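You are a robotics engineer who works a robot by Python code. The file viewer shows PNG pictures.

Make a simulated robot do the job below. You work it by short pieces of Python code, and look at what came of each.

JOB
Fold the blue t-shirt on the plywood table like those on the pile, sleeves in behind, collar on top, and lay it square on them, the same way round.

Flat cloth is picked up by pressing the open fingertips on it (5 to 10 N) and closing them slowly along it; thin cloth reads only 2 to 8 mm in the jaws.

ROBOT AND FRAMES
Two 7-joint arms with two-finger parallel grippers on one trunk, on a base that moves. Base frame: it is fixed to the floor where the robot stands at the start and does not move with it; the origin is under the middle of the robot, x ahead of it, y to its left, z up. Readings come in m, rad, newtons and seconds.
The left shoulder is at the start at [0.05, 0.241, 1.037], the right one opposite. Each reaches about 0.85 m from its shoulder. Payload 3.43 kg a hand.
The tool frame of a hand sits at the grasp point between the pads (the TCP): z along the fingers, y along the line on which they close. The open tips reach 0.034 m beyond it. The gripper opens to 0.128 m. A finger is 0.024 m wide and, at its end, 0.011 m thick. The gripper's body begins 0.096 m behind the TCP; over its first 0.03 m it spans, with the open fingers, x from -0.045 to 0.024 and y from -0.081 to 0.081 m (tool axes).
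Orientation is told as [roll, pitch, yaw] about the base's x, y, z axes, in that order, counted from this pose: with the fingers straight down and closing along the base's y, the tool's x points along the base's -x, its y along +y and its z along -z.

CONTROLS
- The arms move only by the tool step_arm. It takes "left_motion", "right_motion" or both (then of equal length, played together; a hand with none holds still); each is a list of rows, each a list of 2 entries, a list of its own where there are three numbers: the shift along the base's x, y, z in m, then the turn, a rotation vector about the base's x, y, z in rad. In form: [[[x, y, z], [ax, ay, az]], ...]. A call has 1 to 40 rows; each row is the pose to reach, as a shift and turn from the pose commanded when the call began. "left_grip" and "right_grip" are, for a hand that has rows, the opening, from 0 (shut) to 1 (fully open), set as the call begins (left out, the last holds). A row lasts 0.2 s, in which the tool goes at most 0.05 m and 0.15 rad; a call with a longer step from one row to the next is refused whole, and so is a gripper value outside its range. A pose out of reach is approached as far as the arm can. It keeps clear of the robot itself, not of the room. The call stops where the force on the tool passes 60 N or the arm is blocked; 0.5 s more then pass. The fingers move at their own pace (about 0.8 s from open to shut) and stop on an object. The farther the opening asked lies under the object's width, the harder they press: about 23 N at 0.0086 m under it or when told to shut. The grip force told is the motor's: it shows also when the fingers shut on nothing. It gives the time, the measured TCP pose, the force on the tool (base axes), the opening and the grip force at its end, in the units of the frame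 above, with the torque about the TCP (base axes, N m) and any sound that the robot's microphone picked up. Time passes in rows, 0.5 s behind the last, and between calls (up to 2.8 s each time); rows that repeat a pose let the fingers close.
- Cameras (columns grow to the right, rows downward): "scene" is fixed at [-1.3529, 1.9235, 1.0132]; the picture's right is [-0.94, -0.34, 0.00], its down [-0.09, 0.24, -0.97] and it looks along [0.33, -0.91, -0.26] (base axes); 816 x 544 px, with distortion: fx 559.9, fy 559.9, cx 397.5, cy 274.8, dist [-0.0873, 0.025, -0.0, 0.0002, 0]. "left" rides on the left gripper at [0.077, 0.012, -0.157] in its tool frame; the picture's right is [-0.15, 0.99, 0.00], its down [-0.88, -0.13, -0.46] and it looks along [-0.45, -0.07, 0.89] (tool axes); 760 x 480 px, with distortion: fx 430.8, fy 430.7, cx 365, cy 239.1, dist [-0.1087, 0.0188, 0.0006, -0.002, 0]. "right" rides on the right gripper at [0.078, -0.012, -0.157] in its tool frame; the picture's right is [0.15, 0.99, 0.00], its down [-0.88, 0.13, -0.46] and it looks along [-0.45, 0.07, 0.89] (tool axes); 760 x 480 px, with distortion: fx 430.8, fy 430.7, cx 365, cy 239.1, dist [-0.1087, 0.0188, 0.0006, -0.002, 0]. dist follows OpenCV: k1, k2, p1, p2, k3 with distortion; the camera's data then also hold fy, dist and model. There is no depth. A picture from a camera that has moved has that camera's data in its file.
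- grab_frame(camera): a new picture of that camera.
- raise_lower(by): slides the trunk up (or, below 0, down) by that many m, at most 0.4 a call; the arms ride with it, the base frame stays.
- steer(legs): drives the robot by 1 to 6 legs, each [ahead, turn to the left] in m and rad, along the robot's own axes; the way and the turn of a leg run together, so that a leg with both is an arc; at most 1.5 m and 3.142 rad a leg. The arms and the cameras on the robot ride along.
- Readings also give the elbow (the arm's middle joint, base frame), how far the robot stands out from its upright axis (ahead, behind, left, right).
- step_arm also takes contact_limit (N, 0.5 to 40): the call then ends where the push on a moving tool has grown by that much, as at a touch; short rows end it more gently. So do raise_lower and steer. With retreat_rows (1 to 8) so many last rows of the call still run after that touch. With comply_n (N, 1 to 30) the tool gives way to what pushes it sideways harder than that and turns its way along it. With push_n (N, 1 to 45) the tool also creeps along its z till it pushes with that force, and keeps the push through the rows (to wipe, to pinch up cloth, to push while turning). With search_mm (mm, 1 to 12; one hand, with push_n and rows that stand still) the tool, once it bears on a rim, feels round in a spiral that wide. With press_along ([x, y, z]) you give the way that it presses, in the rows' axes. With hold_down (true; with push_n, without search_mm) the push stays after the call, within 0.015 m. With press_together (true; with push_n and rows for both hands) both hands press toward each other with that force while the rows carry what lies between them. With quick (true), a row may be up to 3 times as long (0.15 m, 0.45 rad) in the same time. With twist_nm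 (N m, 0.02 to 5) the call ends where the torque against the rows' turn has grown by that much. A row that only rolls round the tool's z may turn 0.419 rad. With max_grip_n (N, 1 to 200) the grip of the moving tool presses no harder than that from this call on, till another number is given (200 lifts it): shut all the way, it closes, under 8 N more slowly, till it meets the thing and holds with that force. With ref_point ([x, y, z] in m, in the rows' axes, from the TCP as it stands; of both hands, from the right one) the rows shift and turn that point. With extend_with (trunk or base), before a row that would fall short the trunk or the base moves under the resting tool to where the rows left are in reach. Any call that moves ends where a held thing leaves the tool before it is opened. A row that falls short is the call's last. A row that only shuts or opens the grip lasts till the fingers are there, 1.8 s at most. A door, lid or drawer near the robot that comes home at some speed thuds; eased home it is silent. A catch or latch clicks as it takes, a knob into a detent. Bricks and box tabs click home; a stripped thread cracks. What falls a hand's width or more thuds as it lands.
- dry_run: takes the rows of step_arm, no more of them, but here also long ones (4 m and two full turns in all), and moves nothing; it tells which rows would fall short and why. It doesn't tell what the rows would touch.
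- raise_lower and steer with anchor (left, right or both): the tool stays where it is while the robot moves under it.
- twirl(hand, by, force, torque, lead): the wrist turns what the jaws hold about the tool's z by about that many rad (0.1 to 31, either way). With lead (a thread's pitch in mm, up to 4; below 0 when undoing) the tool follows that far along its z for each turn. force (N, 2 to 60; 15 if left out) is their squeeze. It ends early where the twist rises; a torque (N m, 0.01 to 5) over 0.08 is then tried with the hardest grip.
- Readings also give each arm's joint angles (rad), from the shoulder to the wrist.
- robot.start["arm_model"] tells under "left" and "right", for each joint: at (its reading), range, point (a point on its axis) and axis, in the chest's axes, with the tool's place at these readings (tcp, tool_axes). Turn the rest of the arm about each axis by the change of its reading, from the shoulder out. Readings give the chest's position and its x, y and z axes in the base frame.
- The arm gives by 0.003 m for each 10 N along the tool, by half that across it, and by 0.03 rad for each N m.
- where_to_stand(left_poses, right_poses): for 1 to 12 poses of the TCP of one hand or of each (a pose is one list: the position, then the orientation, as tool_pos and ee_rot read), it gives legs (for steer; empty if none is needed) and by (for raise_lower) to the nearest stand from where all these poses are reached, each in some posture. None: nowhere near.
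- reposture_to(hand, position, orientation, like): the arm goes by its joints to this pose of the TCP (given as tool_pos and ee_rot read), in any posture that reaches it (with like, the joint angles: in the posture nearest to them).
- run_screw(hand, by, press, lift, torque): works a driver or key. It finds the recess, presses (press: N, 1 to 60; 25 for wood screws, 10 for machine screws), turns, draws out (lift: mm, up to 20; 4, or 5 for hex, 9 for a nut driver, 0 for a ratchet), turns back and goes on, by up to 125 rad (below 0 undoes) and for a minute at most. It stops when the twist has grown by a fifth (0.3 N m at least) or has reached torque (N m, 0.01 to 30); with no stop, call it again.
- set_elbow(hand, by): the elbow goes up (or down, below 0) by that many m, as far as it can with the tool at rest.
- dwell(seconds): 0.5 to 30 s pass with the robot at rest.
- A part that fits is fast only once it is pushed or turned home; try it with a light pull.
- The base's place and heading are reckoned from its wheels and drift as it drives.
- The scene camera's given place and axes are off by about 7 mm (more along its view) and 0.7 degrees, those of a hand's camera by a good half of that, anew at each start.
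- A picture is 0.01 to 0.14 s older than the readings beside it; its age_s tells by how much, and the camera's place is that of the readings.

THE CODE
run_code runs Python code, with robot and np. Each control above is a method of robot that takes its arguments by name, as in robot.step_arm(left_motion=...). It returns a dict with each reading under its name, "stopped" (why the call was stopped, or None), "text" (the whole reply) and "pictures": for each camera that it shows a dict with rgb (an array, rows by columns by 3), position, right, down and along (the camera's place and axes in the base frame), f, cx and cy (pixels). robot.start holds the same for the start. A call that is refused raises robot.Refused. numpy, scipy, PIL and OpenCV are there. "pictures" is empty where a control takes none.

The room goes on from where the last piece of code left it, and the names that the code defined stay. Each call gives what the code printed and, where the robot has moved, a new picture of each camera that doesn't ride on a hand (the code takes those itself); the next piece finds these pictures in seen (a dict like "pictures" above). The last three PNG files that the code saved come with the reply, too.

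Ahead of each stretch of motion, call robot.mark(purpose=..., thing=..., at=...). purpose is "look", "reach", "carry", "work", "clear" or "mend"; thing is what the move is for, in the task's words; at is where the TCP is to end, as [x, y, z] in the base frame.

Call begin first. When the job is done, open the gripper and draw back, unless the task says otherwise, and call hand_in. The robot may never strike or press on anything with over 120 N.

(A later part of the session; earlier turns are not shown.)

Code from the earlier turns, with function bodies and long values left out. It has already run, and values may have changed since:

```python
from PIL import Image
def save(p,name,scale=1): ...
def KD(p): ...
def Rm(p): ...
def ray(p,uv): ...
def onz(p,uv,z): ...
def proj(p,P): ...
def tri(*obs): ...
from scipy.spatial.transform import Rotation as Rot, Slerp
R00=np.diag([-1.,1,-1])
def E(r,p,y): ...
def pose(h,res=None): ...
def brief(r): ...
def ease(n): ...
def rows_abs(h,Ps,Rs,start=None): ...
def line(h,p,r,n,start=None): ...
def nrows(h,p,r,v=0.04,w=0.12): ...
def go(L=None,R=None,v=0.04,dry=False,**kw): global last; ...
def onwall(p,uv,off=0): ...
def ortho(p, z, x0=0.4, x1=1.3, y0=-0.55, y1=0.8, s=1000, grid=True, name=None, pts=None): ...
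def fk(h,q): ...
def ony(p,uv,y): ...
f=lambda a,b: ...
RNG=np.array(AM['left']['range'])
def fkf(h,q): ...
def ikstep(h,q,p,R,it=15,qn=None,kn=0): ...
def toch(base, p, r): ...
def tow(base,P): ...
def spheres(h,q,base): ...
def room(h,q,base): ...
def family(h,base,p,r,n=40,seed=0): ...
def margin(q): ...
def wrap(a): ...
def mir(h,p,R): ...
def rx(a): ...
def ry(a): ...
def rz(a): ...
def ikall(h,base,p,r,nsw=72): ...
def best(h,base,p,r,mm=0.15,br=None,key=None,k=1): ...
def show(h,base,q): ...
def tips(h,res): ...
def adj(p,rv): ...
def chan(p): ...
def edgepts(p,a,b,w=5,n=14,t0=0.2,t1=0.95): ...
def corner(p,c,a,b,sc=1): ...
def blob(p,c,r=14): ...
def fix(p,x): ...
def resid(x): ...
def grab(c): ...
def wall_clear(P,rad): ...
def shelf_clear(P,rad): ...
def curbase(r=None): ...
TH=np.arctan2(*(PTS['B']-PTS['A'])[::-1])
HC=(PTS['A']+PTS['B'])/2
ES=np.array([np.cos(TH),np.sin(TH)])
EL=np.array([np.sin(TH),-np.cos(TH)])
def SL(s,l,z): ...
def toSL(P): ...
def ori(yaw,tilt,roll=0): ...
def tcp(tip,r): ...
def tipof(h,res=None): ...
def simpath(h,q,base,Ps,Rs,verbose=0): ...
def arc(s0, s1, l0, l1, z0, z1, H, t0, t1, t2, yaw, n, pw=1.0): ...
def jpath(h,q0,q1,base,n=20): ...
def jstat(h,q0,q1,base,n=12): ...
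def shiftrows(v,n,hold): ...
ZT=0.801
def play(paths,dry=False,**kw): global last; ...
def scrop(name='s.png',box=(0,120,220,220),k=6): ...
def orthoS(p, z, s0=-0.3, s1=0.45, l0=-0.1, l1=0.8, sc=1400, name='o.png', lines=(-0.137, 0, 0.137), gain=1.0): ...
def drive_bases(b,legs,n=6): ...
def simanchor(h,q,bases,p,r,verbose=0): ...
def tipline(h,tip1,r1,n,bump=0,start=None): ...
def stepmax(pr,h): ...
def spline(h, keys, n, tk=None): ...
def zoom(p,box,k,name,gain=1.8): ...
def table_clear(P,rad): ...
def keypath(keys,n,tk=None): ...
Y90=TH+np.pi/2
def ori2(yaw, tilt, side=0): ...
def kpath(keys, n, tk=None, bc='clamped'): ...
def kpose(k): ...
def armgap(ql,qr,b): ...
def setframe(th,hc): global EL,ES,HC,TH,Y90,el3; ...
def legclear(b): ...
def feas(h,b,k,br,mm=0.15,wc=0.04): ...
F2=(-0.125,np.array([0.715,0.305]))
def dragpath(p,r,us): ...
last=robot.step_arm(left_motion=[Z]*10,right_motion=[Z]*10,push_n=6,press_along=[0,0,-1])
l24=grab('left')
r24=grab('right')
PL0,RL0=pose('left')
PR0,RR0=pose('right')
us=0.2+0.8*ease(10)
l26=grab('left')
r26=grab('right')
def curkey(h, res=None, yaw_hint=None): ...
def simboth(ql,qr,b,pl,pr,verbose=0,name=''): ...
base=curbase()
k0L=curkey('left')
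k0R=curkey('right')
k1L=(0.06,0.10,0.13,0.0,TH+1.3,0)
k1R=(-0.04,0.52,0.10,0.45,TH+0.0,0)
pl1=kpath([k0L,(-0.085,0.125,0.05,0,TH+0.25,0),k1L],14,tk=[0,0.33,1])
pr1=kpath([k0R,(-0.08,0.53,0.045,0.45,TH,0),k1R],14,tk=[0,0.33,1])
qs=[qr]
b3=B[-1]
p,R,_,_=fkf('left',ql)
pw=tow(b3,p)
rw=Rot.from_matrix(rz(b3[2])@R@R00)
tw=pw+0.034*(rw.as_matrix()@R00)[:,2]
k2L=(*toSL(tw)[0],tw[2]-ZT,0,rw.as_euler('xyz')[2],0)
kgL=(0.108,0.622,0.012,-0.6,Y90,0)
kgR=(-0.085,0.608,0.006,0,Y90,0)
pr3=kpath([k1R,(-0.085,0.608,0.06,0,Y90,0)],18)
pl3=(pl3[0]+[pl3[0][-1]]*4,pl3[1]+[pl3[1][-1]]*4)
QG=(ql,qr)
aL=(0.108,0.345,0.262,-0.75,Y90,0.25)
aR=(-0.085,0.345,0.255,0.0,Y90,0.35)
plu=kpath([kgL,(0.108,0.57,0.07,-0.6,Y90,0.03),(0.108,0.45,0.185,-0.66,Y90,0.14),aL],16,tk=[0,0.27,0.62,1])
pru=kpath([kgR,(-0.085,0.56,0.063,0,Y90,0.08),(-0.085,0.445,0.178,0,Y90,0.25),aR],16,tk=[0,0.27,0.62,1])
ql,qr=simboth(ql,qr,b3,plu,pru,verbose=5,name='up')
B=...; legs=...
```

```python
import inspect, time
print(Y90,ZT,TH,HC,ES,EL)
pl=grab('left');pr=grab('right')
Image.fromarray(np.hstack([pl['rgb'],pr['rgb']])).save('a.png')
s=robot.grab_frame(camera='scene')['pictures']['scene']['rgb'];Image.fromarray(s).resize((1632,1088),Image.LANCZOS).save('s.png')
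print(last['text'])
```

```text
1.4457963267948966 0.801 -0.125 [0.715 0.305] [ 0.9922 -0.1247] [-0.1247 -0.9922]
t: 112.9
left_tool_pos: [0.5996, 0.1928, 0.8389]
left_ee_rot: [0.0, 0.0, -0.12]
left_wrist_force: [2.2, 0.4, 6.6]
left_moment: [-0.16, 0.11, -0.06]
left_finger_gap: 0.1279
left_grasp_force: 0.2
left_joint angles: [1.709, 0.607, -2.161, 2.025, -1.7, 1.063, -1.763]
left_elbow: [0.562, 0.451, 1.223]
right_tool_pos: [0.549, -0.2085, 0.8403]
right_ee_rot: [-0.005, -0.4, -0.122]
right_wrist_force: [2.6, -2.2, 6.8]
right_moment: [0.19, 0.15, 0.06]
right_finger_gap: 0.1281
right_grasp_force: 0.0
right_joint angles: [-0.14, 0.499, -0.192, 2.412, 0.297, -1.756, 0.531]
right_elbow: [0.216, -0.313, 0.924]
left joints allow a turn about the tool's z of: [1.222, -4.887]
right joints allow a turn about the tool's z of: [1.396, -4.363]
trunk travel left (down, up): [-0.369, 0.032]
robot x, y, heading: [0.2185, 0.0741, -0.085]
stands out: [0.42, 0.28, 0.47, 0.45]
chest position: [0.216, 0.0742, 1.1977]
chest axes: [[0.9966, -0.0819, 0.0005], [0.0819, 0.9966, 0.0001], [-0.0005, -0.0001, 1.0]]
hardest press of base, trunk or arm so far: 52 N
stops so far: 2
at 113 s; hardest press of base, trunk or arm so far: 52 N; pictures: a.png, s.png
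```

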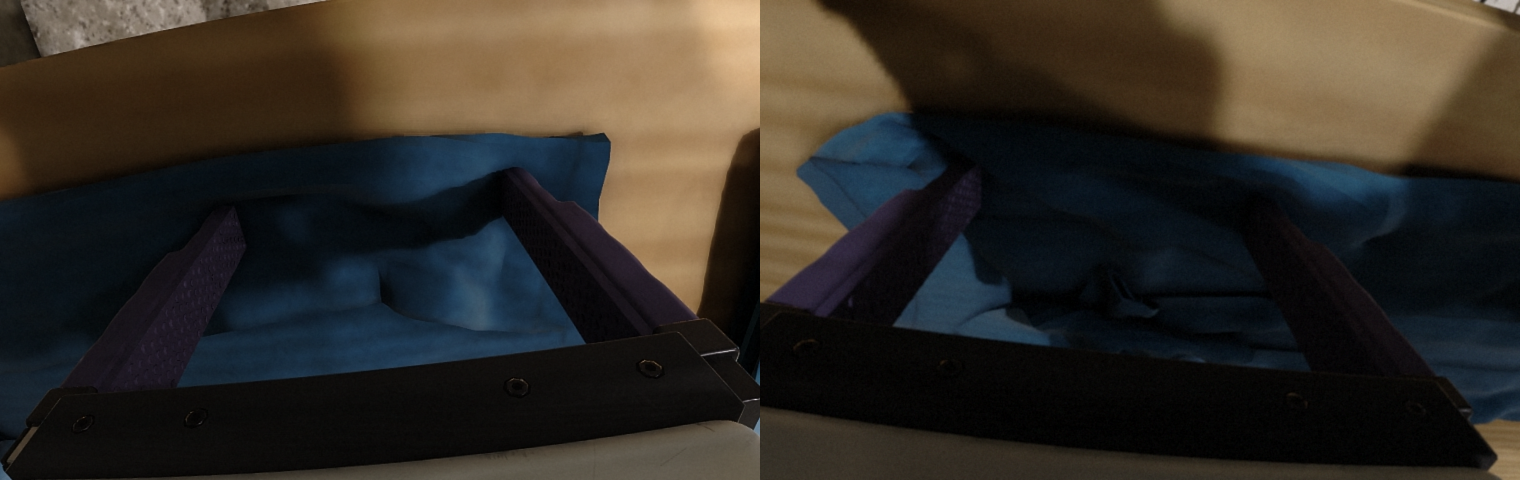

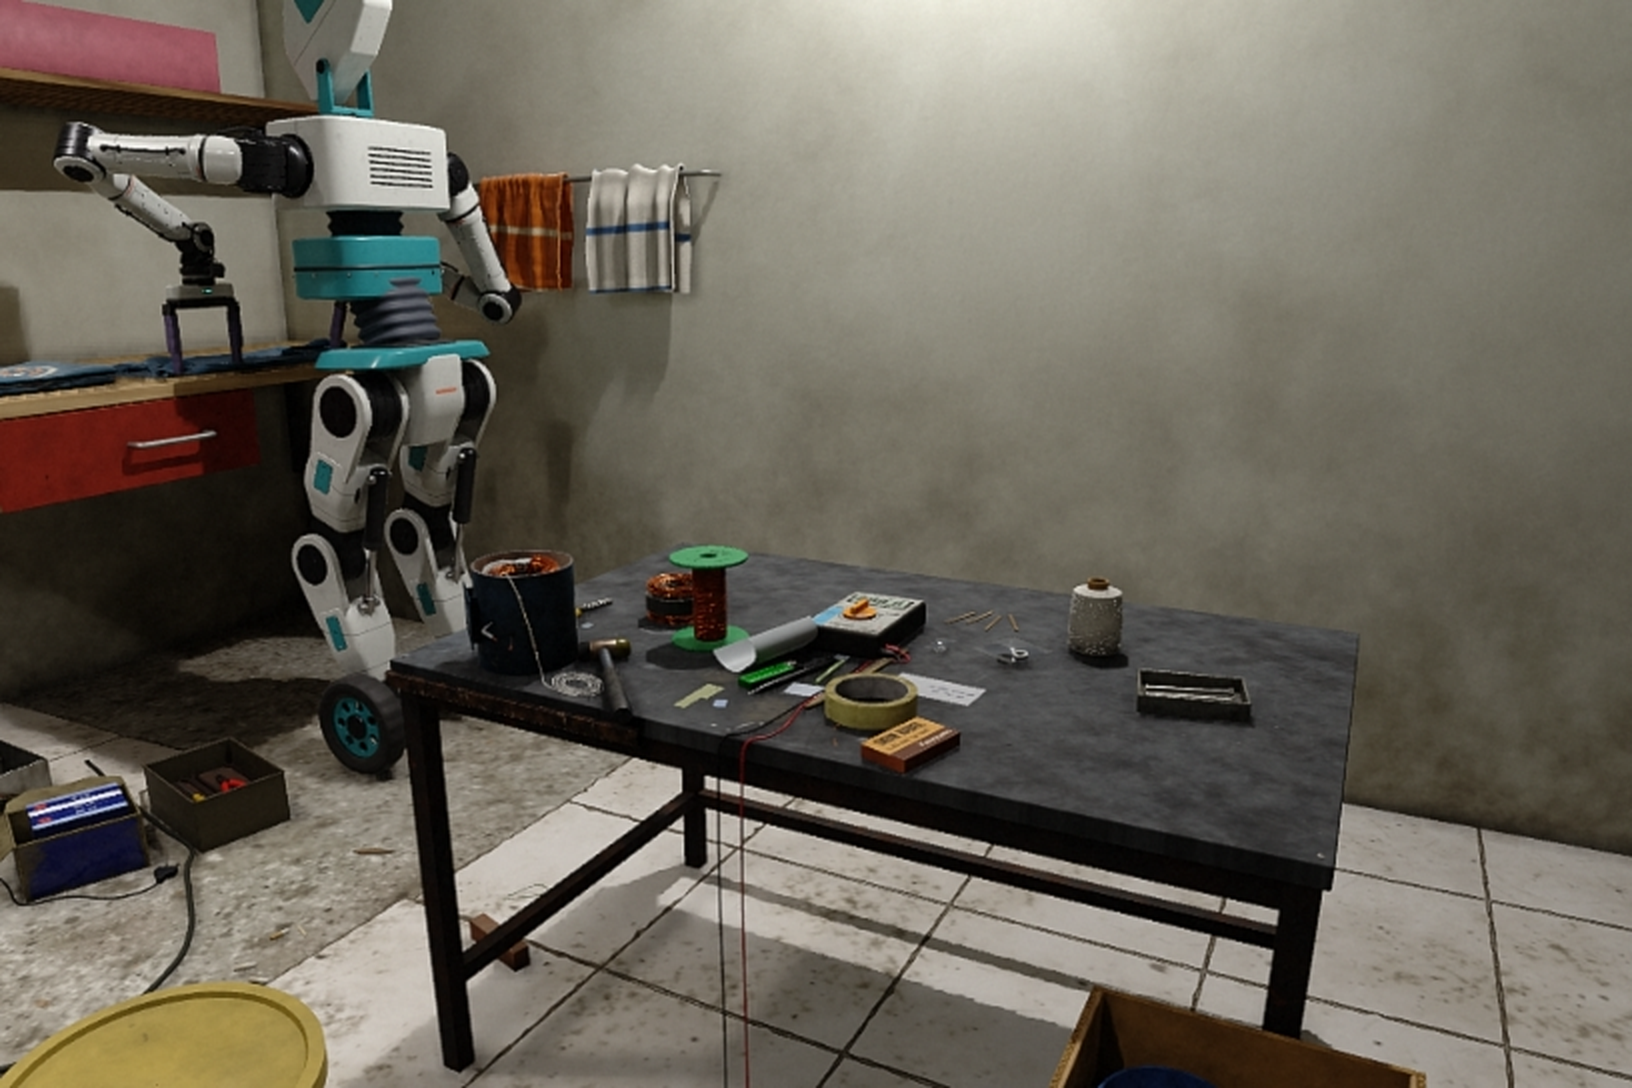

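```python
b0=curbase();qL0=np.array(last['left_joint angles']);qR0=np.array(last['right_joint angles'])
kL0=curkey('left');kR0=curkey('right');print(np.round(kL0,3),np.round(kR0,3),RNG)
def ridepose(b_from,b_to,p,r):
    d=b_to[2]-b_from[2];R=rz(d);o0=np.r_[b_from[:2],0];o1=np.r_[b_to[:2],0]
    return R@(p-o0)+o1,Rot.from_euler('z',d)*r
def keyof(p,r,yaw_hint=0):
    from scipy.optimize import least_squares
    t=p+0.034*(r.as_matrix()@R00)[:,2];s,l=toSL(t)[0]
    x=least_squares(lambda x:(ori2(x[1],x[0],x[2])*r.inv()).as_rotvec(),[0,yaw_hint,0]).x
    return (s,l,t[2]-ZT,*x)
kL1=(0.08,0.03,0.13,-0.1,1.2,0);kR1=(-0.04,0.52,0.075,0.6,-0.12,0)
pl=kpath([kL0,(kL0[0]+0.012,kL0[1]-0.004,0.035,0,0.0,0),kL1],16,[0,0.25,1]);pr=kpath([kR0,(kR0[0]+0.003,kR0[1],0.03,0.45,-0.12,0),kR1],16,[0,0.25,1])
qL1,qR1=simboth(qL0,qR0,b0,pl,pr,verbose=8,name='lift')
legs1=[[0,-0.55],[-0.04,-0.14]]
B=drive_bases(b0,legs1);print(np.round(B[-1],3),min(legclear(b) for b in B))
qR2=simanchor('right',qR1,B,pr[0][-1],pr[1][-1]);b3=B[-1]
print('gap',min(armgap(qL1,qR2,b) for b in B[-1:]),[np.round(room('left',qL1,b),3) for b in B[::3]])
kL2=keyof(*ridepose(b0,b3,pl[0][-1],pl[1][-1]),yaw_hint=0.5);print(np.round(kL2,3))
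print(kgL,kgR)
pl2=kpath([kL2,(0.108,0.57,0.085,-0.55,Y90-0.1,0),kgL],20,[0,0.7,1]);pr2=kpath([kR1,(-0.08,0.60,0.06,0.05,Y90-0.2,0),kgR],20,[0,0.7,1])
qL3,qR3=simboth(qL1,qR2,b3,pl2,pr2,verbose=5,name='approach')
```

```text
[-0.101  0.126  0.004 -0.    -0.12   0.   ] [-0.087  0.53   0.008  0.4   -0.122  0.   ] [[-1.1519  2.9671]
 [-0.4014  2.5656]
 [-2.5656  2.5656]
 [ 0.0349  2.5133]
 [-2.8623  2.8623]
 [-2.0071  2.0071]
 [-3.002   3.002 ]]
== lift steps [(np.float64(0.024), 0.135), (np.float64(0.008), 0.019)]
left maxerr 0.0000 minmargin 0.41 wall 0.602 shelf 0.169 table 0.074
     [ 1.71  0.61 -2.16  2.03 -1.7   1.07 -1.76] [0.    0.406 0.602 0.341 0.074] [0.56 0.45 1.22]
     [ 1.84  0.68 -2.05  1.73 -1.36  1.24 -1.53] [0.    0.513 0.67  0.253 0.158] [0.55 0.47 1.26]
     [ 1.83  0.62 -2.02  1.27 -1.18  1.33 -1.31] [0.    0.543 0.674 0.169 0.197] [0.55 0.45 1.26]
right maxerr 0.0000 minmargin 0.01 wall 0.034 shelf 0.432 table 0.069
     [-0.14  0.5  -0.19  2.42  0.3  -1.75  0.53] [0.    0.097 0.036 0.457 0.069] [ 0.21 -0.31  0.92]
     [-0.07  0.5  -0.18  2.5   0.28 -1.78  0.54] [0.    0.011 0.037 0.443 0.114] [ 0.23 -0.32  0.92]
     [-0.01  0.48 -0.21  2.48  0.24 -1.76  0.54] [0.    0.033 0.043 0.432 0.126] [ 0.25 -0.31  0.92]
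   armgap (np.float64(0.233), (9, 8)) at 0 q6R -1.78 q2 0.61 0.48
[ 0.186  0.1   -0.775  1.198] 0.06
right anchor maxerr 0.0000 minmargin 0.11 wall 0.051 shelf 0.432 table 0.126 [ 0.6  -0.02 -0.76  1.73  0.3  -1.57  0.24] [ 0.2  -0.22  0.95]
gap (np.float64(0.139), (10, 8)) [array([0.669, 0.156, 0.197]), array([0.552, 0.139, 0.197]), array([0.438, 0.14 , 0.197]), array([0.409, 0.147, 0.197])]
[ 0.088  0.416  0.13  -0.1    0.51   0.   ]
(0.108, 0.622, 0.012, -0.6, 1.4457963267948966, 0) (-0.085, 0.608, 0.006, 0, 1.4457963267948966, 0)
== approach steps [(np.float64(0.02), 0.091), (np.float64(0.012), 0.141)]
left maxerr 0.0000 minmargin 0.55 wall 0.268 shelf 0.146 table 0.063
     [ 1.83  0.62 -2.02  1.27 -1.17  1.33 -1.31] [0.    0.545 0.39  0.153 0.197] [0.69 0.18 1.26]
     [ 1.77  0.58 -1.97  1.12 -1.06  1.29 -1.17] [0.    0.594 0.364 0.146 0.197] [0.69 0.16 1.24]
     [ 1.68  0.55 -1.93  1.07 -0.99  1.03 -0.86] [0.    0.632 0.333 0.18  0.174] [0.69 0.15 1.22]
     [ 1.53  0.42 -1.95  0.97 -1.01  0.72 -0.65] [0.    0.618 0.291 0.229 0.105] [0.67 0.11 1.18]
     [ 1.42  0.31 -1.92  0.78 -0.99  0.68 -0.7 ] [0.    0.647 0.268 0.262 0.063] [0.65 0.08 1.14]
right maxerr 0.0000 minmargin 0.18 wall 0.063 shelf 0.319 table 0.073
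     [ 0.6  -0.02 -0.76  1.73  0.32 -1.57  0.22] [0.    0.38  0.123 0.43  0.126] [ 0.2  -0.22  0.95]
     [ 0.8   0.03 -0.69  1.53  0.68 -1.69 -0.21] [0.    0.314 0.083 0.38  0.142] [ 0.22 -0.27  0.99]
     [ 1.06  0.01 -0.82  1.16  0.88 -1.82 -0.88] [0.    0.184 0.064 0.321 0.146] [ 0.26 -0.29  1.06]
     [ 1.07  0.02 -0.98  1.09  0.86 -1.77 -1.3 ] [0.    0.234 0.063 0.341 0.104] [ 0.26 -0.29  1.06]
     [ 1.04  0.02 -1.02  1.06  0.85 -1.71 -1.39] [0.    0.301 0.065 0.364 0.073] [ 0.26 -0.29  1.05]
   armgap (np.float64(0.044), (8, 9)) at 19 q6R -1.83 q2 0.31 -0.02
at 113 s; hardest press of base, trunk or arm so far: 52 N; pictures: none, as the robot has not moved
```

```python
def runq(h,q,bs,Ps,Rs):
    Q=[];E=0
    for b,p,r in zip(bs,Ps,Rs):
        q,e,_=ikstep(h,q,*toch(b,p,r),it=6);Q.append(q);E=max(E,e)
    return Q,E
def chain3(x,qL,qR,b,gL,gR,n=8,verbose=False,lend=0.115,hend=0.045):
    tLa,sLa,yLa,tRa,sRa,yRa,t1,a1,t2,tLe,sLe,yLe,tRe,sRe,yRe,la=x
    ha=min(0.25,0.60-la-0.01,la-lend+hend+0.03)
    aL=(gL[0],la,ha+0.005,tLa,Y90+yLa,sLa);aR=(gR[0],la,ha,tRa,Y90+yRa,sRa)
    eL=(gL[0],lend,hend,tLe,Y90+yLe,sLe);eR=(gR[0],lend,hend,tRe,Y90+yRe,sRe)
    lin=lambda a,c:tuple(zip(*[kpose(np.array(a)+(np.array(c)-a)*u) for u in np.arange(1,n+1)/n]))
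    Bs=drive_bases(b,[[0,t1],[a1,t2]],n=4);be=Bs[-1];bs=[b]*n+Bs+[be]*n
    out={}
    for h,q,g,a,e in(('left',qL,gL,aL,eL),('right',qR,gR,aR,eR)):
        p1=lin(g,a);p2=lin(a,e);pa=kpose(a)
        out[h]=runq(h,q,bs,list(p1[0])+[pa[0]]*len(Bs)+list(p2[0]),list(p1[1])+[pa[1]]*len(Bs)+list(p2[1]))
    QL,QR=out['left'][0],out['right'][0];err=max(out['left'][1],out['right'][1])
    mg=min(min(margin(q) for q in QL),min(margin(q) for q in QR));q4=min(q[3] for q in QL+QR)
    idx=list(range(1,len(bs),2))
    gap=min(armgap(QL[i],QR[i],bs[i])[0] for i in idx)
    rm=np.min([room(h,Q[i],bs[i]) for h,Q in(('left',QL),('right',QR)) for i in idx],axis=0)
    lc=min(legclear(b_) for b_ in Bs)
    pen=lambda v,t:max(0,t-v)/t
    c=300*max(0,err-0.0005)+3*pen(mg,0.2)**2+2*pen(q4,0.6)**2+4*pen(gap,0.05)**2+4*pen(rm[0],0.05)**2+4*pen(rm[1],0.06)**2+4*pen(rm[2],0.03)**2+6*pen(lc,0.05)**2
    c+=0.25*(sLe**2+sRe**2)+0.1*(sLa**2+sRa**2)+0.6*(yLa**2+yRa**2+yLe**2+yRe**2)+0.12*(tLe+tRe)+2*(la-0.345)**2
    if verbose:
        print('err %.4f margin %.2f q4 %.2f gap %.3f'%(err,mg,q4,gap),rm.round(3),'leg',lc,'base',np.round(be,3));print(' aL',np.round(aL,3),'aR',np.round(aR,3),'\n eL',np.round(eL,3),'eR',np.round(eR,3))
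        for i in(n-1,n+len(Bs)-1,len(bs)-1):print('  ',QL[i].round(2),QR[i].round(2),armgap(QL[i],QR[i],bs[i]))
        return aL,aR,eL,eR,be,QL[-1],QR[-1]
    return c
x0=np.array([-0.75,0.25,0,0,0.5,0,0.6,0.05,0.25,-1.0,0.3,0,-0.1,0.15,0,0.345])
t=time.time();print(chain3(x0,qL3,qR3,b3,kgL,kgR),time.time()-t);chain3(x0,qL3,qR3,b3,kgL,kgR,verbose=True)
def cem(f,x0,sg,T=40,pop=24,seed=0):
    rs=np.random.RandomState(seed);m=np.array(x0,float);sg=np.array(sg,float);best=(f(m),m.copy());t0=time.time()
    while time.time()-t0<T:
        X=m+sg*rs.randn(pop,len(m));X[0]=best[1];c=np.array([f(x) for x in X]);o=np.argsort(c)[:pop//4]
        if c[o[0]]<best[0]:best=(c[o[0]],X[o[0]].copy())
        sg=0.75*sg+0.25*np.sqrt(((X[o]-m)**2).mean(0));m=X[o].mean(0)
    return best,sg
sg0=np.array([.15,.15,.08,.15,.15,.08,.12,.02,.1,.15,.15,.08,.15,.15,.08,.02])
best,sg=cem(lambda x:chain3(x,qL3,qR3,b3,kgL,kgR),x0,sg0,T=45);print(best);chain3(best[1],qL3,qR3,b3,kgL,kgR,verbose=True)
```

```text
4.552198858964982 0.054105520248413086
err 0.0059 margin 0.00 q4 0.86 gap 0.061 [0.066 0.152 0.062] leg 0.096 base [0.235 0.098 0.075 1.198]
 aL [ 0.108  0.345  0.25  -0.75   1.446  0.25 ] aR [-0.085  0.345  0.245  0.     1.446  0.5  ] 
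 eL [ 0.108  0.115  0.045 -1.     1.446  0.3  ] eR [-0.085  0.115  0.045 -0.1    1.446  0.15 ]
   [ 2.22  1.43 -2.14  1.93 -1.29  0.85 -0.6 ] [ 1.17 -0.35 -1.03  1.73  0.7  -2.01 -0.66] (np.float64(0.115), (8, 9))
   [ 1.81  0.09 -1.8   1.18 -0.81  0.8  -1.03] [ 1.65  0.6  -1.21  2.51  1.5  -2.01  0.46] (np.float64(0.11), (8, 9))
   [ 1.18  0.47 -1.54  0.86 -0.62  1.06 -2.03] [ 1.32 -0.1  -1.6   1.51  1.2  -1.69  0.24] (np.float64(0.085), (10, 9))
(np.float64(2.7861714413033902), array([-0.9223,  0.0752,  0.0029,  0.1377,  0.0285,  0.0237,  0.6032,
        0.1165,  0.2868, -1.3454, -0.0054,  0.0616, -0.4768, -0.0209,
       -0.0108,  0.3393]))
err 0.0000 margin 0.00 q4 0.69 gap 0.056 [0.081 0.147 0.029] leg 0.052 base [0.302 0.097 0.115 1.198]
 aL [ 0.108  0.339  0.255 -0.922  1.449  0.075] aR [-0.085  0.339  0.25   0.138  1.47   0.029] 
 eL [ 0.108  0.115  0.045 -1.345  1.507 -0.005] eR [-0.085  0.115  0.045 -0.477  1.435 -0.021]
   [ 1.91  1.49 -1.86  1.8  -0.95  0.85 -0.86] [ 1.51 -0.4  -1.04  1.1   1.34 -1.91 -0.8 ] (np.float64(0.104), (8, 9))
   [ 1.73  0.19 -1.74  1.35 -0.67  0.78 -1.04] [ 1.35  0.73 -0.77  2.45  1.91 -1.99  0.37] (np.float64(0.104), (8, 9))
   [ 1.01  0.4  -1.46  0.69 -0.4   1.35 -2.  ] [ 1.27 -0.37 -1.62  1.1   1.39 -1.97  0.19] (np.float64(0.056), (3, 6))
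at 113 s; hardest press of base, trunk or arm so far: 52 N; pictures: none, as the robot has not moved
```

```python
def chain3(x,qL,qR,b,gL,gR,n=8,verbose=False,lend=0.115,hend=0.045):
    tLa,sLa,yLa,tRa,sRa,yRa,t1,a1,t2,tLe,sLe,yLe,tRe,sRe,yRe,la,ha=x
    ha=min(ha,0.25,0.60-la-0.01,la-lend+hend+0.03)
    aL=(gL[0],la,ha+0.005,tLa,Y90+yLa,sLa);aR=(gR[0],la,ha,tRa,Y90+yRa,sRa)
    eL=(gL[0],lend,hend,tLe,Y90+yLe,sLe);eR=(gR[0],lend,hend,tRe,Y90+yRe,sRe)
    lin=lambda a,c:tuple(zip(*[kpose(np.array(a)+(np.array(c)-a)*u) for u in np.arange(1,n+1)/n]))
    Bs=drive_bases(b,[[0,t1],[a1,t2]],n=4);be=Bs[-1];bs=[b]*n+Bs+[be]*n
    out={}
    for h,q,g,a,e in(('left',qL,gL,aL,eL),('right',qR,gR,aR,eR)):
        p1=lin(g,a);p2=lin(a,e);pa=kpose(a)
        out[h]=runq(h,q,bs,list(p1[0])+[pa[0]]*len(Bs)+list(p2[0]),list(p1[1])+[pa[1]]*len(Bs)+list(p2[1]))
    QL,QR=out['left'][0],out['right'][0];err=max(out['left'][1],out['right'][1])
    Q=np.array(QL+QR);M=np.minimum(Q-RNG[:,0],RNG[:,1]-Q);mg=M.min();q4=Q[:,3].min()
    idx=list(range(1,len(bs),2))
    gap=min(armgap(QL[i],QR[i],bs[i])[0] for i in idx)
    rm=np.min([room(h,Q[i],bs[i]) for h,Q in(('left',QL),('right',QR)) for i in idx],axis=0)
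    lc=min(legclear(b_) for b_ in Bs)
    pen=lambda v,t:np.maximum(0,t-v)/t
    c=300*max(0,err-0.0005)+0.6*(pen(M,0.2)**2).sum()+2*pen(q4,0.6)**2+4*pen(gap,0.05)**2+4*pen(rm[0],0.05)**2+4*pen(rm[1],0.06)**2+4*pen(rm[2],0.04)**2+6*pen(lc,0.055)**2
    c+=0.4*(sLe**2+sRe**2)+0.15*(sLa**2+sRa**2)+0.6*(yLa**2+yRa**2+yLe**2+yRe**2)+0.1*(tLe+tRe)+2*(la-0.345)**2+15*(ha-0.25)**2
    if verbose:
        print('err %.4f margin %.2f q4 %.2f gap %.3f'%(err,mg,q4,gap),rm.round(3),'leg',lc,'base',np.round(be,3));print(' aL',np.round(aL,3),'aR',np.round(aR,3),'\n eL',np.round(eL,3),'eR',np.round(eR,3))
        for i in(n-1,n+len(Bs)-1,len(bs)-1):print('  ',QL[i].round(2),QR[i].round(2),armgap(QL[i],QR[i],bs[i]))
        return aL,aR,eL,eR,be,QL[-1],QR[-1]
    return c
x0=np.array([-0.8,0.15,0,0.25,0.4,0,0.6,0.08,0.25,-1.1,0.1,0,-0.15,0.1,0,0.345,0.23])
sg0=np.array([.15,.15,.08,.2,.15,.08,.12,.02,.1,.15,.15,.08,.15,.15,.08,.03,.02])
best,sg=cem(lambda x:chain3(x,qL3,qR3,b3,kgL,kgR),x0,sg0,T=50);print(best[0],best[1].round(2));_=chain3(best[1],qL3,qR3,b3,kgL,kgR,verbose=True)
```

```text
-0.08910083197268222 [-0.8  -0.01  0.04  1.22  0.14  0.01  0.25  0.05  0.4  -1.25  0.04  0.02
  0.25  0.06  0.01  0.35  0.24]
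err 0.0000 margin 0.19 q4 0.62 gap 0.087 [0.063 0.131 0.041] leg 0.085 base [ 0.237  0.083 -0.118  1.198]
 aL [ 0.108  0.351  0.244 -0.804  1.482 -0.008] aR [-0.085  0.351  0.239  1.22   1.454  0.144] 
 eL [ 0.108  0.115  0.045 -1.255  1.468  0.036] eR [-0.085  0.115  0.045  0.247  1.46   0.055]
   [ 1.98  1.38 -1.93  1.75 -1.01  0.93 -0.67] [ 0.86 -0.2  -0.48  1.2   1.53 -1.74 -1.29] (np.float64(0.193), (11, 9))
   [ 1.76  0.37 -1.77  1.27 -0.76  0.92 -0.9 ] [ 0.23  0.36  0.12  2.18  1.67 -1.69 -0.87] (np.float64(0.193), (11, 9))
   [ 1.04  0.6  -1.44  0.62 -0.38  1.4  -2.04] [ 0.72 -0.21 -1.03  1.57  0.61 -1.81 -0.31] (np.float64(0.156), (8, 9))
at 113 s; hardest press of base, trunk or arm so far: 52 N; pictures: none, as the robot has not moved
```

```python
f3=lambda x:chain3(x,qL3,qR3,b3,kgL,kgR)+6*max(0,x[3]-0.45)**2+3*max(0,x[12]-0.0)**2+3*max(0,-1.15-x[9])**2
x0=np.array([-0.8,0.05,0,0.5,0.3,0,0.45,0.06,0.35,-1.15,0.05,0,0.05,0.1,0,0.35,0.23])
best,sg=cem(f3,x0,sg0*0.8,T=50,seed=1);print(best[0],best[1].round(2));_=chain3(best[1],qL3,qR3,b3,kgL,kgR,verbose=True)
```

```text
0.1871746618823394 [-0.6  -0.02  0.04  0.52  0.46 -0.01  0.4  -0.01  0.24 -0.96  0.1   0.07
  0.15  0.35  0.03  0.3   0.19]
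err 0.0000 margin 0.18 q4 0.68 gap 0.073 [0.066 0.144 0.071] leg 0.089 base [ 0.171  0.104 -0.137  1.198]
 aL [ 0.108  0.303  0.191 -0.6    1.487 -0.024] aR [-0.085  0.303  0.186  0.517  1.433  0.465] 
 eL [ 0.108  0.115  0.045 -0.956  1.517  0.101] eR [-0.085  0.115  0.045  0.153  1.477  0.352]
   [ 2.04  1.38 -2.06  1.74 -1.13  1.04 -0.64] [ 0.84 -0.18 -0.91  1.77  0.89 -1.63 -0.93] (np.float64(0.152), (8, 9))
   [ 1.7   0.15 -1.84  0.75 -0.78  1.19 -1.06] [ 0.62  0.35 -0.52  2.3   0.85 -1.8  -0.61] (np.float64(0.152), (8, 9))
   [ 1.22  0.57 -1.58  0.68 -0.56  1.16 -1.85] [ 0.76 -0.22 -1.12  1.53  0.35 -1.75 -0.39] (np.float64(0.135), (8, 9))
at 113 s; hardest press of base, trunk or arm so far: 52 N; pictures: none, as the robot has not moved
```

```python
kL1=(0.08,0.03,0.13,-0.1,1.2,0);kR1=(-0.02,0.52,0.075,0.6,-0.12,0)
pl=kpath([kL0,(kL0[0]+0.010,kL0[1]-0.003,0.04,0,-0.02,0),kL1],16,[0,0.25,1]);pr=kpath([kR0,(kR0[0]+0.005,kR0[1],0.032,0.45,-0.12,0),kR1],16,[0,0.25,1])
print(stepmax(pl,'left'),stepmax(pr,'right'))
print([np.round(keyof(p,r),3) for p,r in list(zip(*pl))[:4]])
qL1,qR1=simboth(qL0,qR0,b0,pl,pr,name='lift')
play({'left':pl,'right':pr},dry=True)
```

```text
(np.float64(0.024), 0.138) (np.float64(0.008), 0.019)
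[array([-0.1  ,  0.126,  0.007,  0.001, -0.117,  0.   ]), array([-0.1  ,  0.126,  0.015,  0.002, -0.103,  0.   ]), array([-0.097,  0.125,  0.027,  0.002, -0.073,  0.   ]), array([-0.091,  0.123,  0.04 ,  0.   , -0.02 ,  0.   ])]
== lift steps [(np.float64(0.024), 0.138), (np.float64(0.008), 0.019)]
left maxerr 0.0000 minmargin 0.41 wall 0.602 shelf 0.169 table 0.074
right maxerr 0.0000 minmargin 0.03 wall 0.035 shelf 0.416 table 0.070
   armgap (np.float64(0.233), (9, 8)) at 0 q6R -1.79 q2 0.61 0.47
every row is in reach
at 113 s; hardest press of base, trunk or arm so far: 52 N; pictures: scene
```

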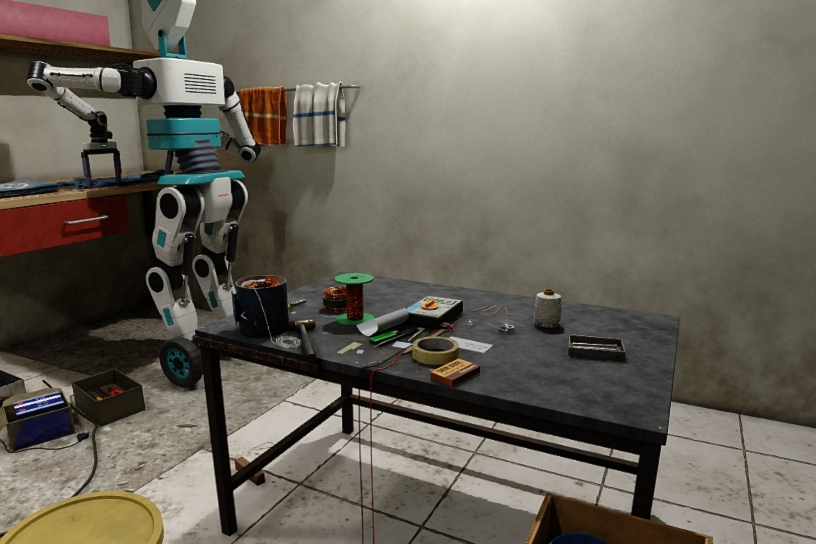

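```python
robot.mark(purpose='reach',thing='shoulders of the blue t-shirt',at=[float(v) for v in kpose(kgR)[0]])
play({'left':pl,'right':pr})
cl=grab('left');cr=grab('right');pic_hem=cl
Image.fromarray(np.hstack([cl['rgb'],cr['rgb']])).save('a.png')
orthoS(cl,0.805,s0=-0.25,s1=0.35,l0=-0.45,l1=0.35,name='o.png',gain=1.5)
orthoS(cr,0.805,s0=-0.25,s1=0.25,l0=0.2,l1=0.8,name='o2.png',gain=1.8)
```

```text
t 117.0 stopped None
  left [0.7904 0.2691 0.9624] [0.005 0.106 1.199] F [-1.0, 1.6, -0.4] gap 0.1281 gf 0.0 elb [0.555, 0.456, 1.253]
  right [ 0.6106 -0.2052  0.9014] [ 0.005 -0.592 -0.126] F [1.6, -0.7, 0.1] gap 0.1281 gf 0.1 elb [0.268, -0.31, 0.921]
   left joints allow a turn about the tool's z of: [1.745, -4.363] | right joints allow a turn about the tool's z of: [1.222, -4.363] | trunk travel left (down, up): [-0.369, 0.032] | robot x, y, heading: [0.2185, 0.0741, -0.085] | stands out: [0.64, 0.28, 0.48, 0.44] | chest position: [0.2165, 0.0742, 1.1976] | hardest press of base, trunk or arm so far: 52 N | stops so far: 2
   left tip [0.0782 0.0297] 0.9286 [1.817, 0.627, -2.004, 1.271, -1.183, 1.34, -1.312]
   right tip [-0.021   0.5191] 0.8732 [0.047, 0.473, -0.216, 2.414, 0.26, -1.758, 0.527]
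at 117 s; hardest press of base, trunk or arm so far: 52 N; pictures: scene, a.png, o.png, o2.png
```

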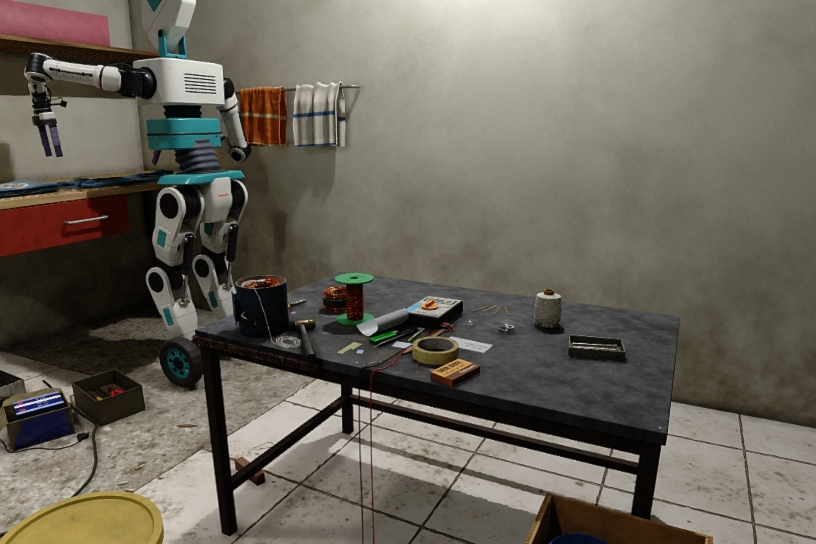

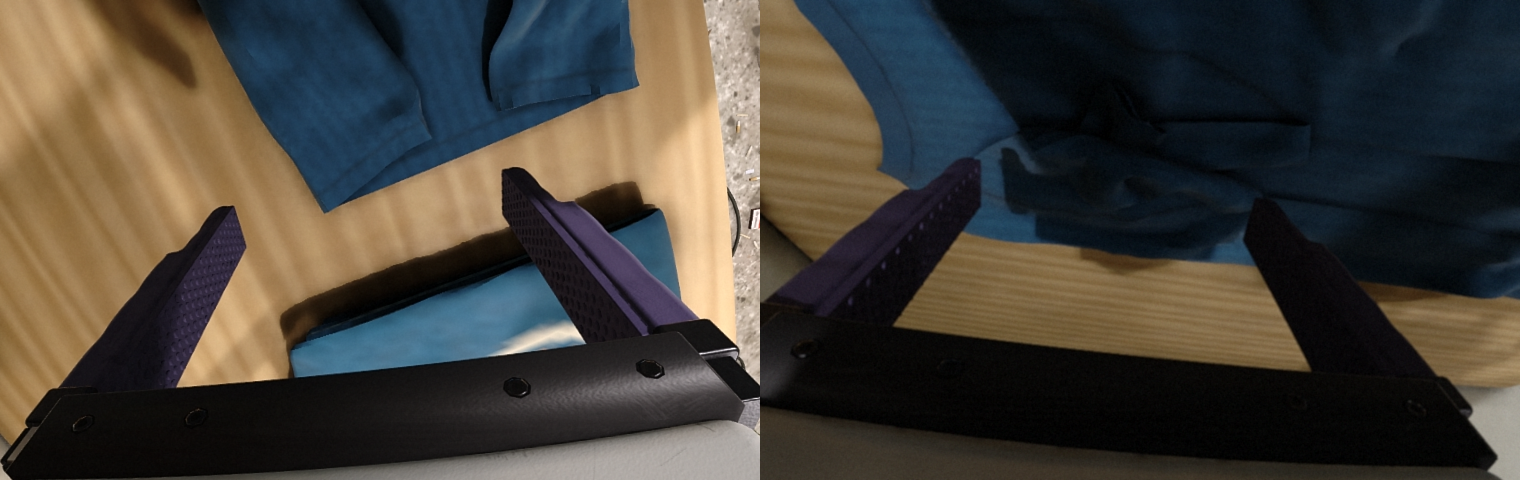

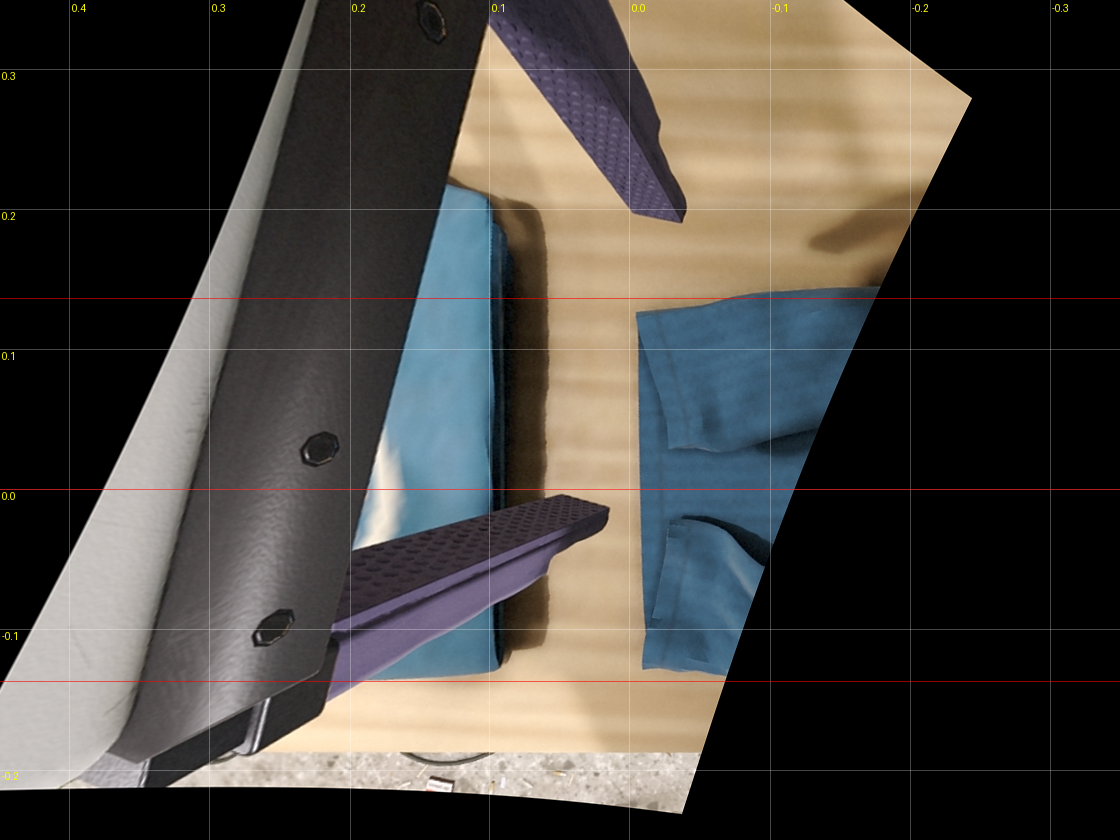

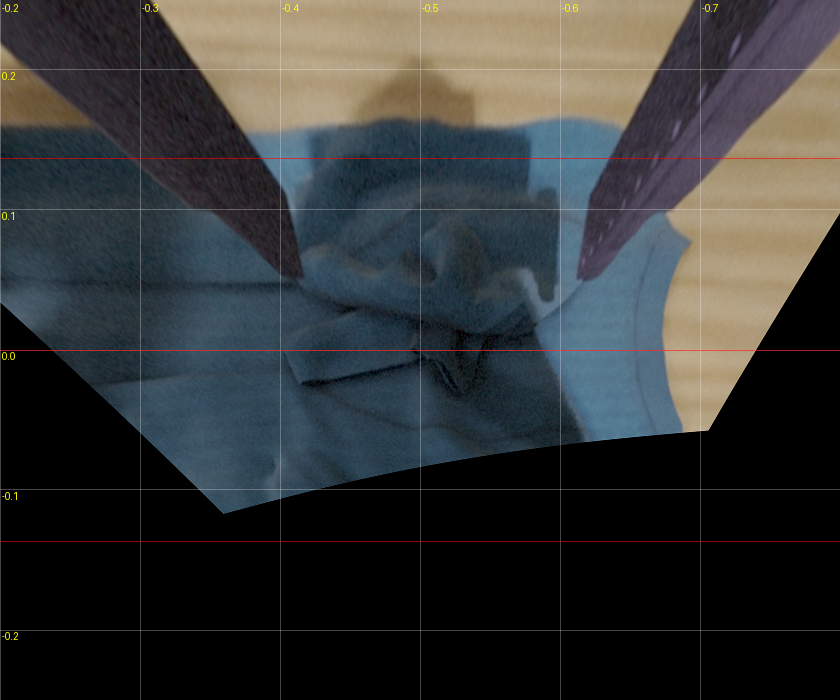

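```python
b0=curbase();qL1=np.array(last['left_joint angles']);qR1=np.array(last['right_joint angles'])
B=drive_bases(b0,legs1);print(np.round(B[-1],3),min(legclear(b) for b in B))
simanchor('right',qR1,B,*pose('right'))
robot.mark(purpose='reach',thing='shoulders of the blue t-shirt',at=[float(v) for v in kpose(kgR)[0]])
last=robot.steer(legs=legs1,anchor='right');brief(last)
print(last['left_joint angles'],last['right_joint angles'])
cl=grab('left');cr=grab('right');pic_mid=cl
Image.fromarray(np.hstack([cl['rgb'],cr['rgb']])).save('a.png')
orthoS(cl,0.807,s0=-0.25,s1=0.3,l0=0.0,l1=0.8,name='o.png',gain=1.6)
```

```text
[ 0.186  0.1   -0.775  1.198] 0.06
right anchor maxerr 0.0000 minmargin 0.18 wall 0.056 shelf 0.416 table 0.123 [ 0.64 -0.06 -0.76  1.64  0.31 -1.54  0.23] [ 0.22 -0.22  0.96]
t 123.7 stopped None
  left [ 0.7529 -0.1155  0.9627] [0.003 0.106 0.51 ] F [1.8, 1.4, -0.6] gap 0.1281 gf 0.0 elb [0.69, 0.179, 1.255]
  right [ 0.6103 -0.2058  0.9015] [ 0.014 -0.593 -0.136] F [-1.0, -2.4, 0.2] gap 0.1281 gf 0.0 elb [0.215, -0.217, 0.956]
   trunk travel left (down, up): [-0.369, 0.032] | robot x, y, heading: [0.1868, 0.1, -0.771] | stands out: [0.64, 0.28, 0.48, 0.3] | chest position: [0.1861, 0.1007, 1.1977] | hardest press of base, trunk or arm so far: 52 N | stops so far: 2
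[1.824, 0.625, -2.014, 1.271, -1.178, 1.333, -1.312] [0.627, -0.066, -0.745, 1.639, 0.298, -1.539, 0.225]
at 124 s; hardest press of base, trunk or arm so far: 52 N; pictures: scene, a.png, o.png
```

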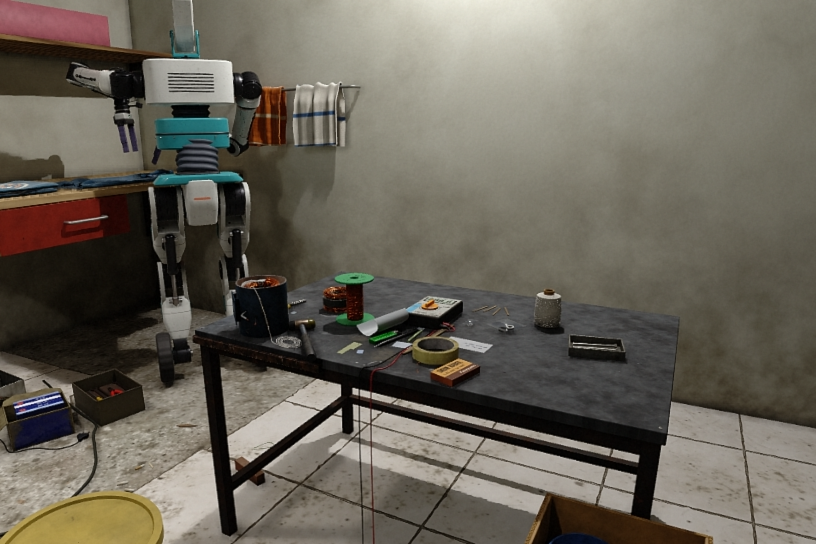

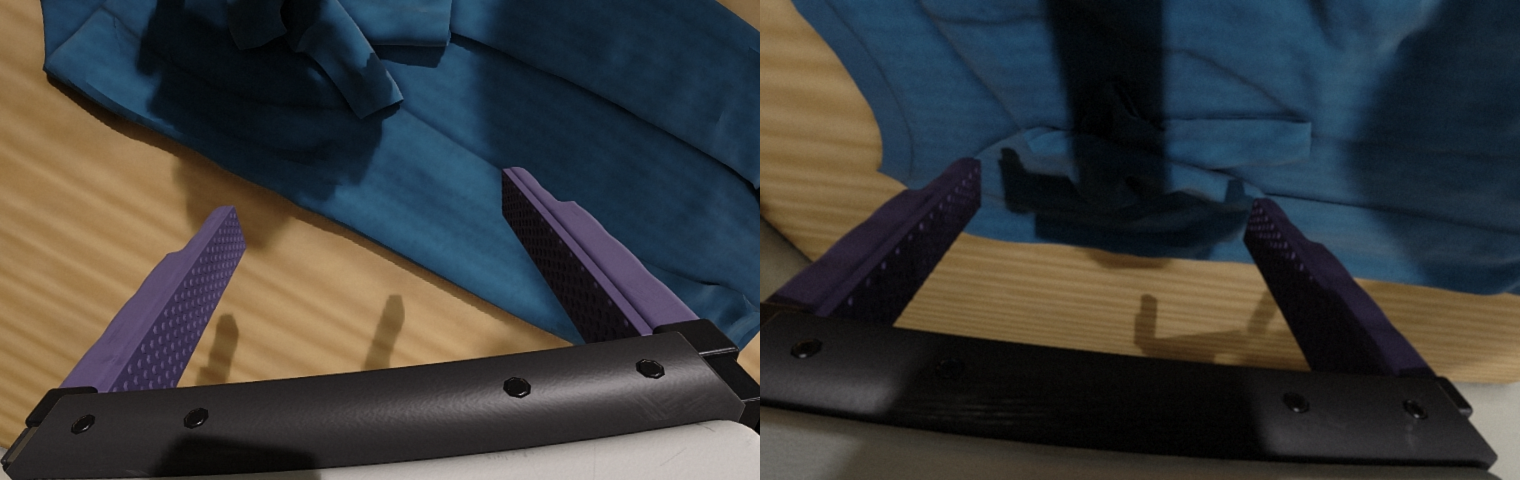

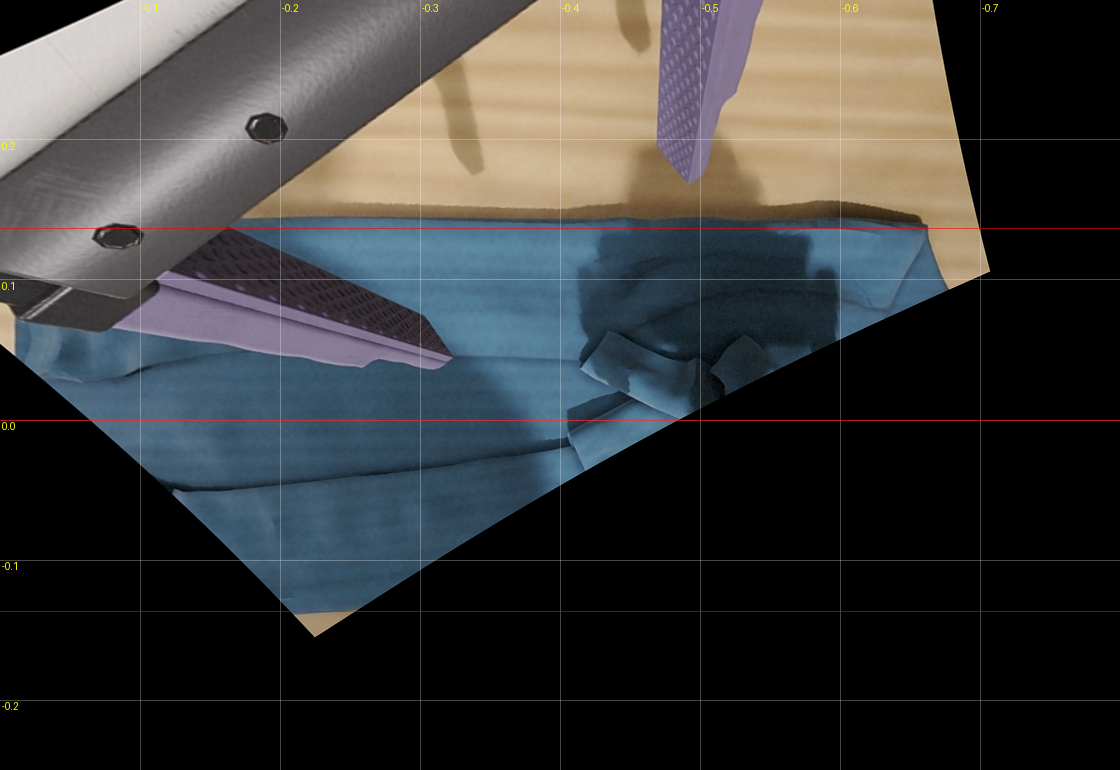

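```python
b3=curbase();qL2=np.array(last['left_joint angles']);qR2=np.array(last['right_joint angles'])
kL2=keyof(*pose('left'),yaw_hint=0.5);kR2=keyof(*pose('right'),yaw_hint=-0.1);print(np.round(kL2,3),np.round(kR2,3))
kgL=(0.106,0.622,0.012,-0.6,Y90,0);kgR=(-0.085,0.608,0.006,0,Y90,0)
preL=(0.106,0.62,0.035,-0.6,Y90,0);preR=(-0.085,0.608,0.032,0,Y90,0)
pl2=kpath([kL2,(0.104,0.57,0.085,-0.5,Y90-0.2,0),preL],18,[0,0.62,1]);pr2=kpath([kR2,(-0.07,0.59,0.066,0.15,Y90-0.42,0),preR],18,[0,0.62,1])
qL3,qR3=simboth(qL2,qR2,b3,pl2,pr2,verbose=6,name='approach');print(stepmax(pl2,'left'),stepmax(pr2,'right'))
play({'left':pl2,'right':pr2},dry=True)
```

```text
[ 0.087  0.415  0.128 -0.102  0.51  -0.005] [-0.021  0.52   0.072 -0.711 -0.137  1.304]
== approach steps [(np.float64(0.018), 0.1), (np.float64(0.011), 0.172)]
left maxerr 0.0000 minmargin 0.56 wall 0.270 shelf 0.154 table 0.086
     [ 1.82  0.61 -2.01  1.26 -1.17  1.33 -1.31] [0.    0.555 0.39  0.155 0.194] [0.69 0.18 1.25]
     [ 1.69  0.5  -1.94  0.99 -1.02  1.22 -1.09] [0.    0.63  0.335 0.169 0.175] [0.68 0.14 1.22]
     [ 1.54  0.4  -1.92  0.92 -1.    0.82 -0.72] [0.    0.645 0.287 0.226 0.12 ] [0.67 0.11 1.18]
     [ 1.47  0.33 -1.93  0.86 -1.01  0.69 -0.64] [0.    0.632 0.27  0.247 0.086] [0.66 0.09 1.16]
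right maxerr 0.0000 minmargin 0.20 wall 0.061 shelf 0.319 table 0.099
     [ 0.63 -0.06 -0.75  1.64  0.29 -1.55  0.22] [0.    0.338 0.131 0.415 0.124] [ 0.22 -0.22  0.96]
     [ 0.84  0.01 -0.87  1.55  0.48 -1.72 -0.25] [0.    0.286 0.086 0.38  0.136] [ 0.23 -0.27  1.  ]
     [ 1.11 -0.02 -0.88  0.95  0.93 -1.81 -1.23] [0.    0.2   0.069 0.319 0.121] [ 0.27 -0.29  1.07]
     [ 1.06  0.03 -0.99  1.1   0.86 -1.77 -1.37] [0.    0.238 0.061 0.345 0.099] [ 0.26 -0.29  1.06]
   armgap (np.float64(0.044), (8, 9)) at 17 q6R -1.81 q2 0.33 -0.06
(np.float64(0.018), 0.1) (np.float64(0.011), 0.172)
every row is in reach
at 124 s; hardest press of base, trunk or arm so far: 52 N; pictures: scene
```

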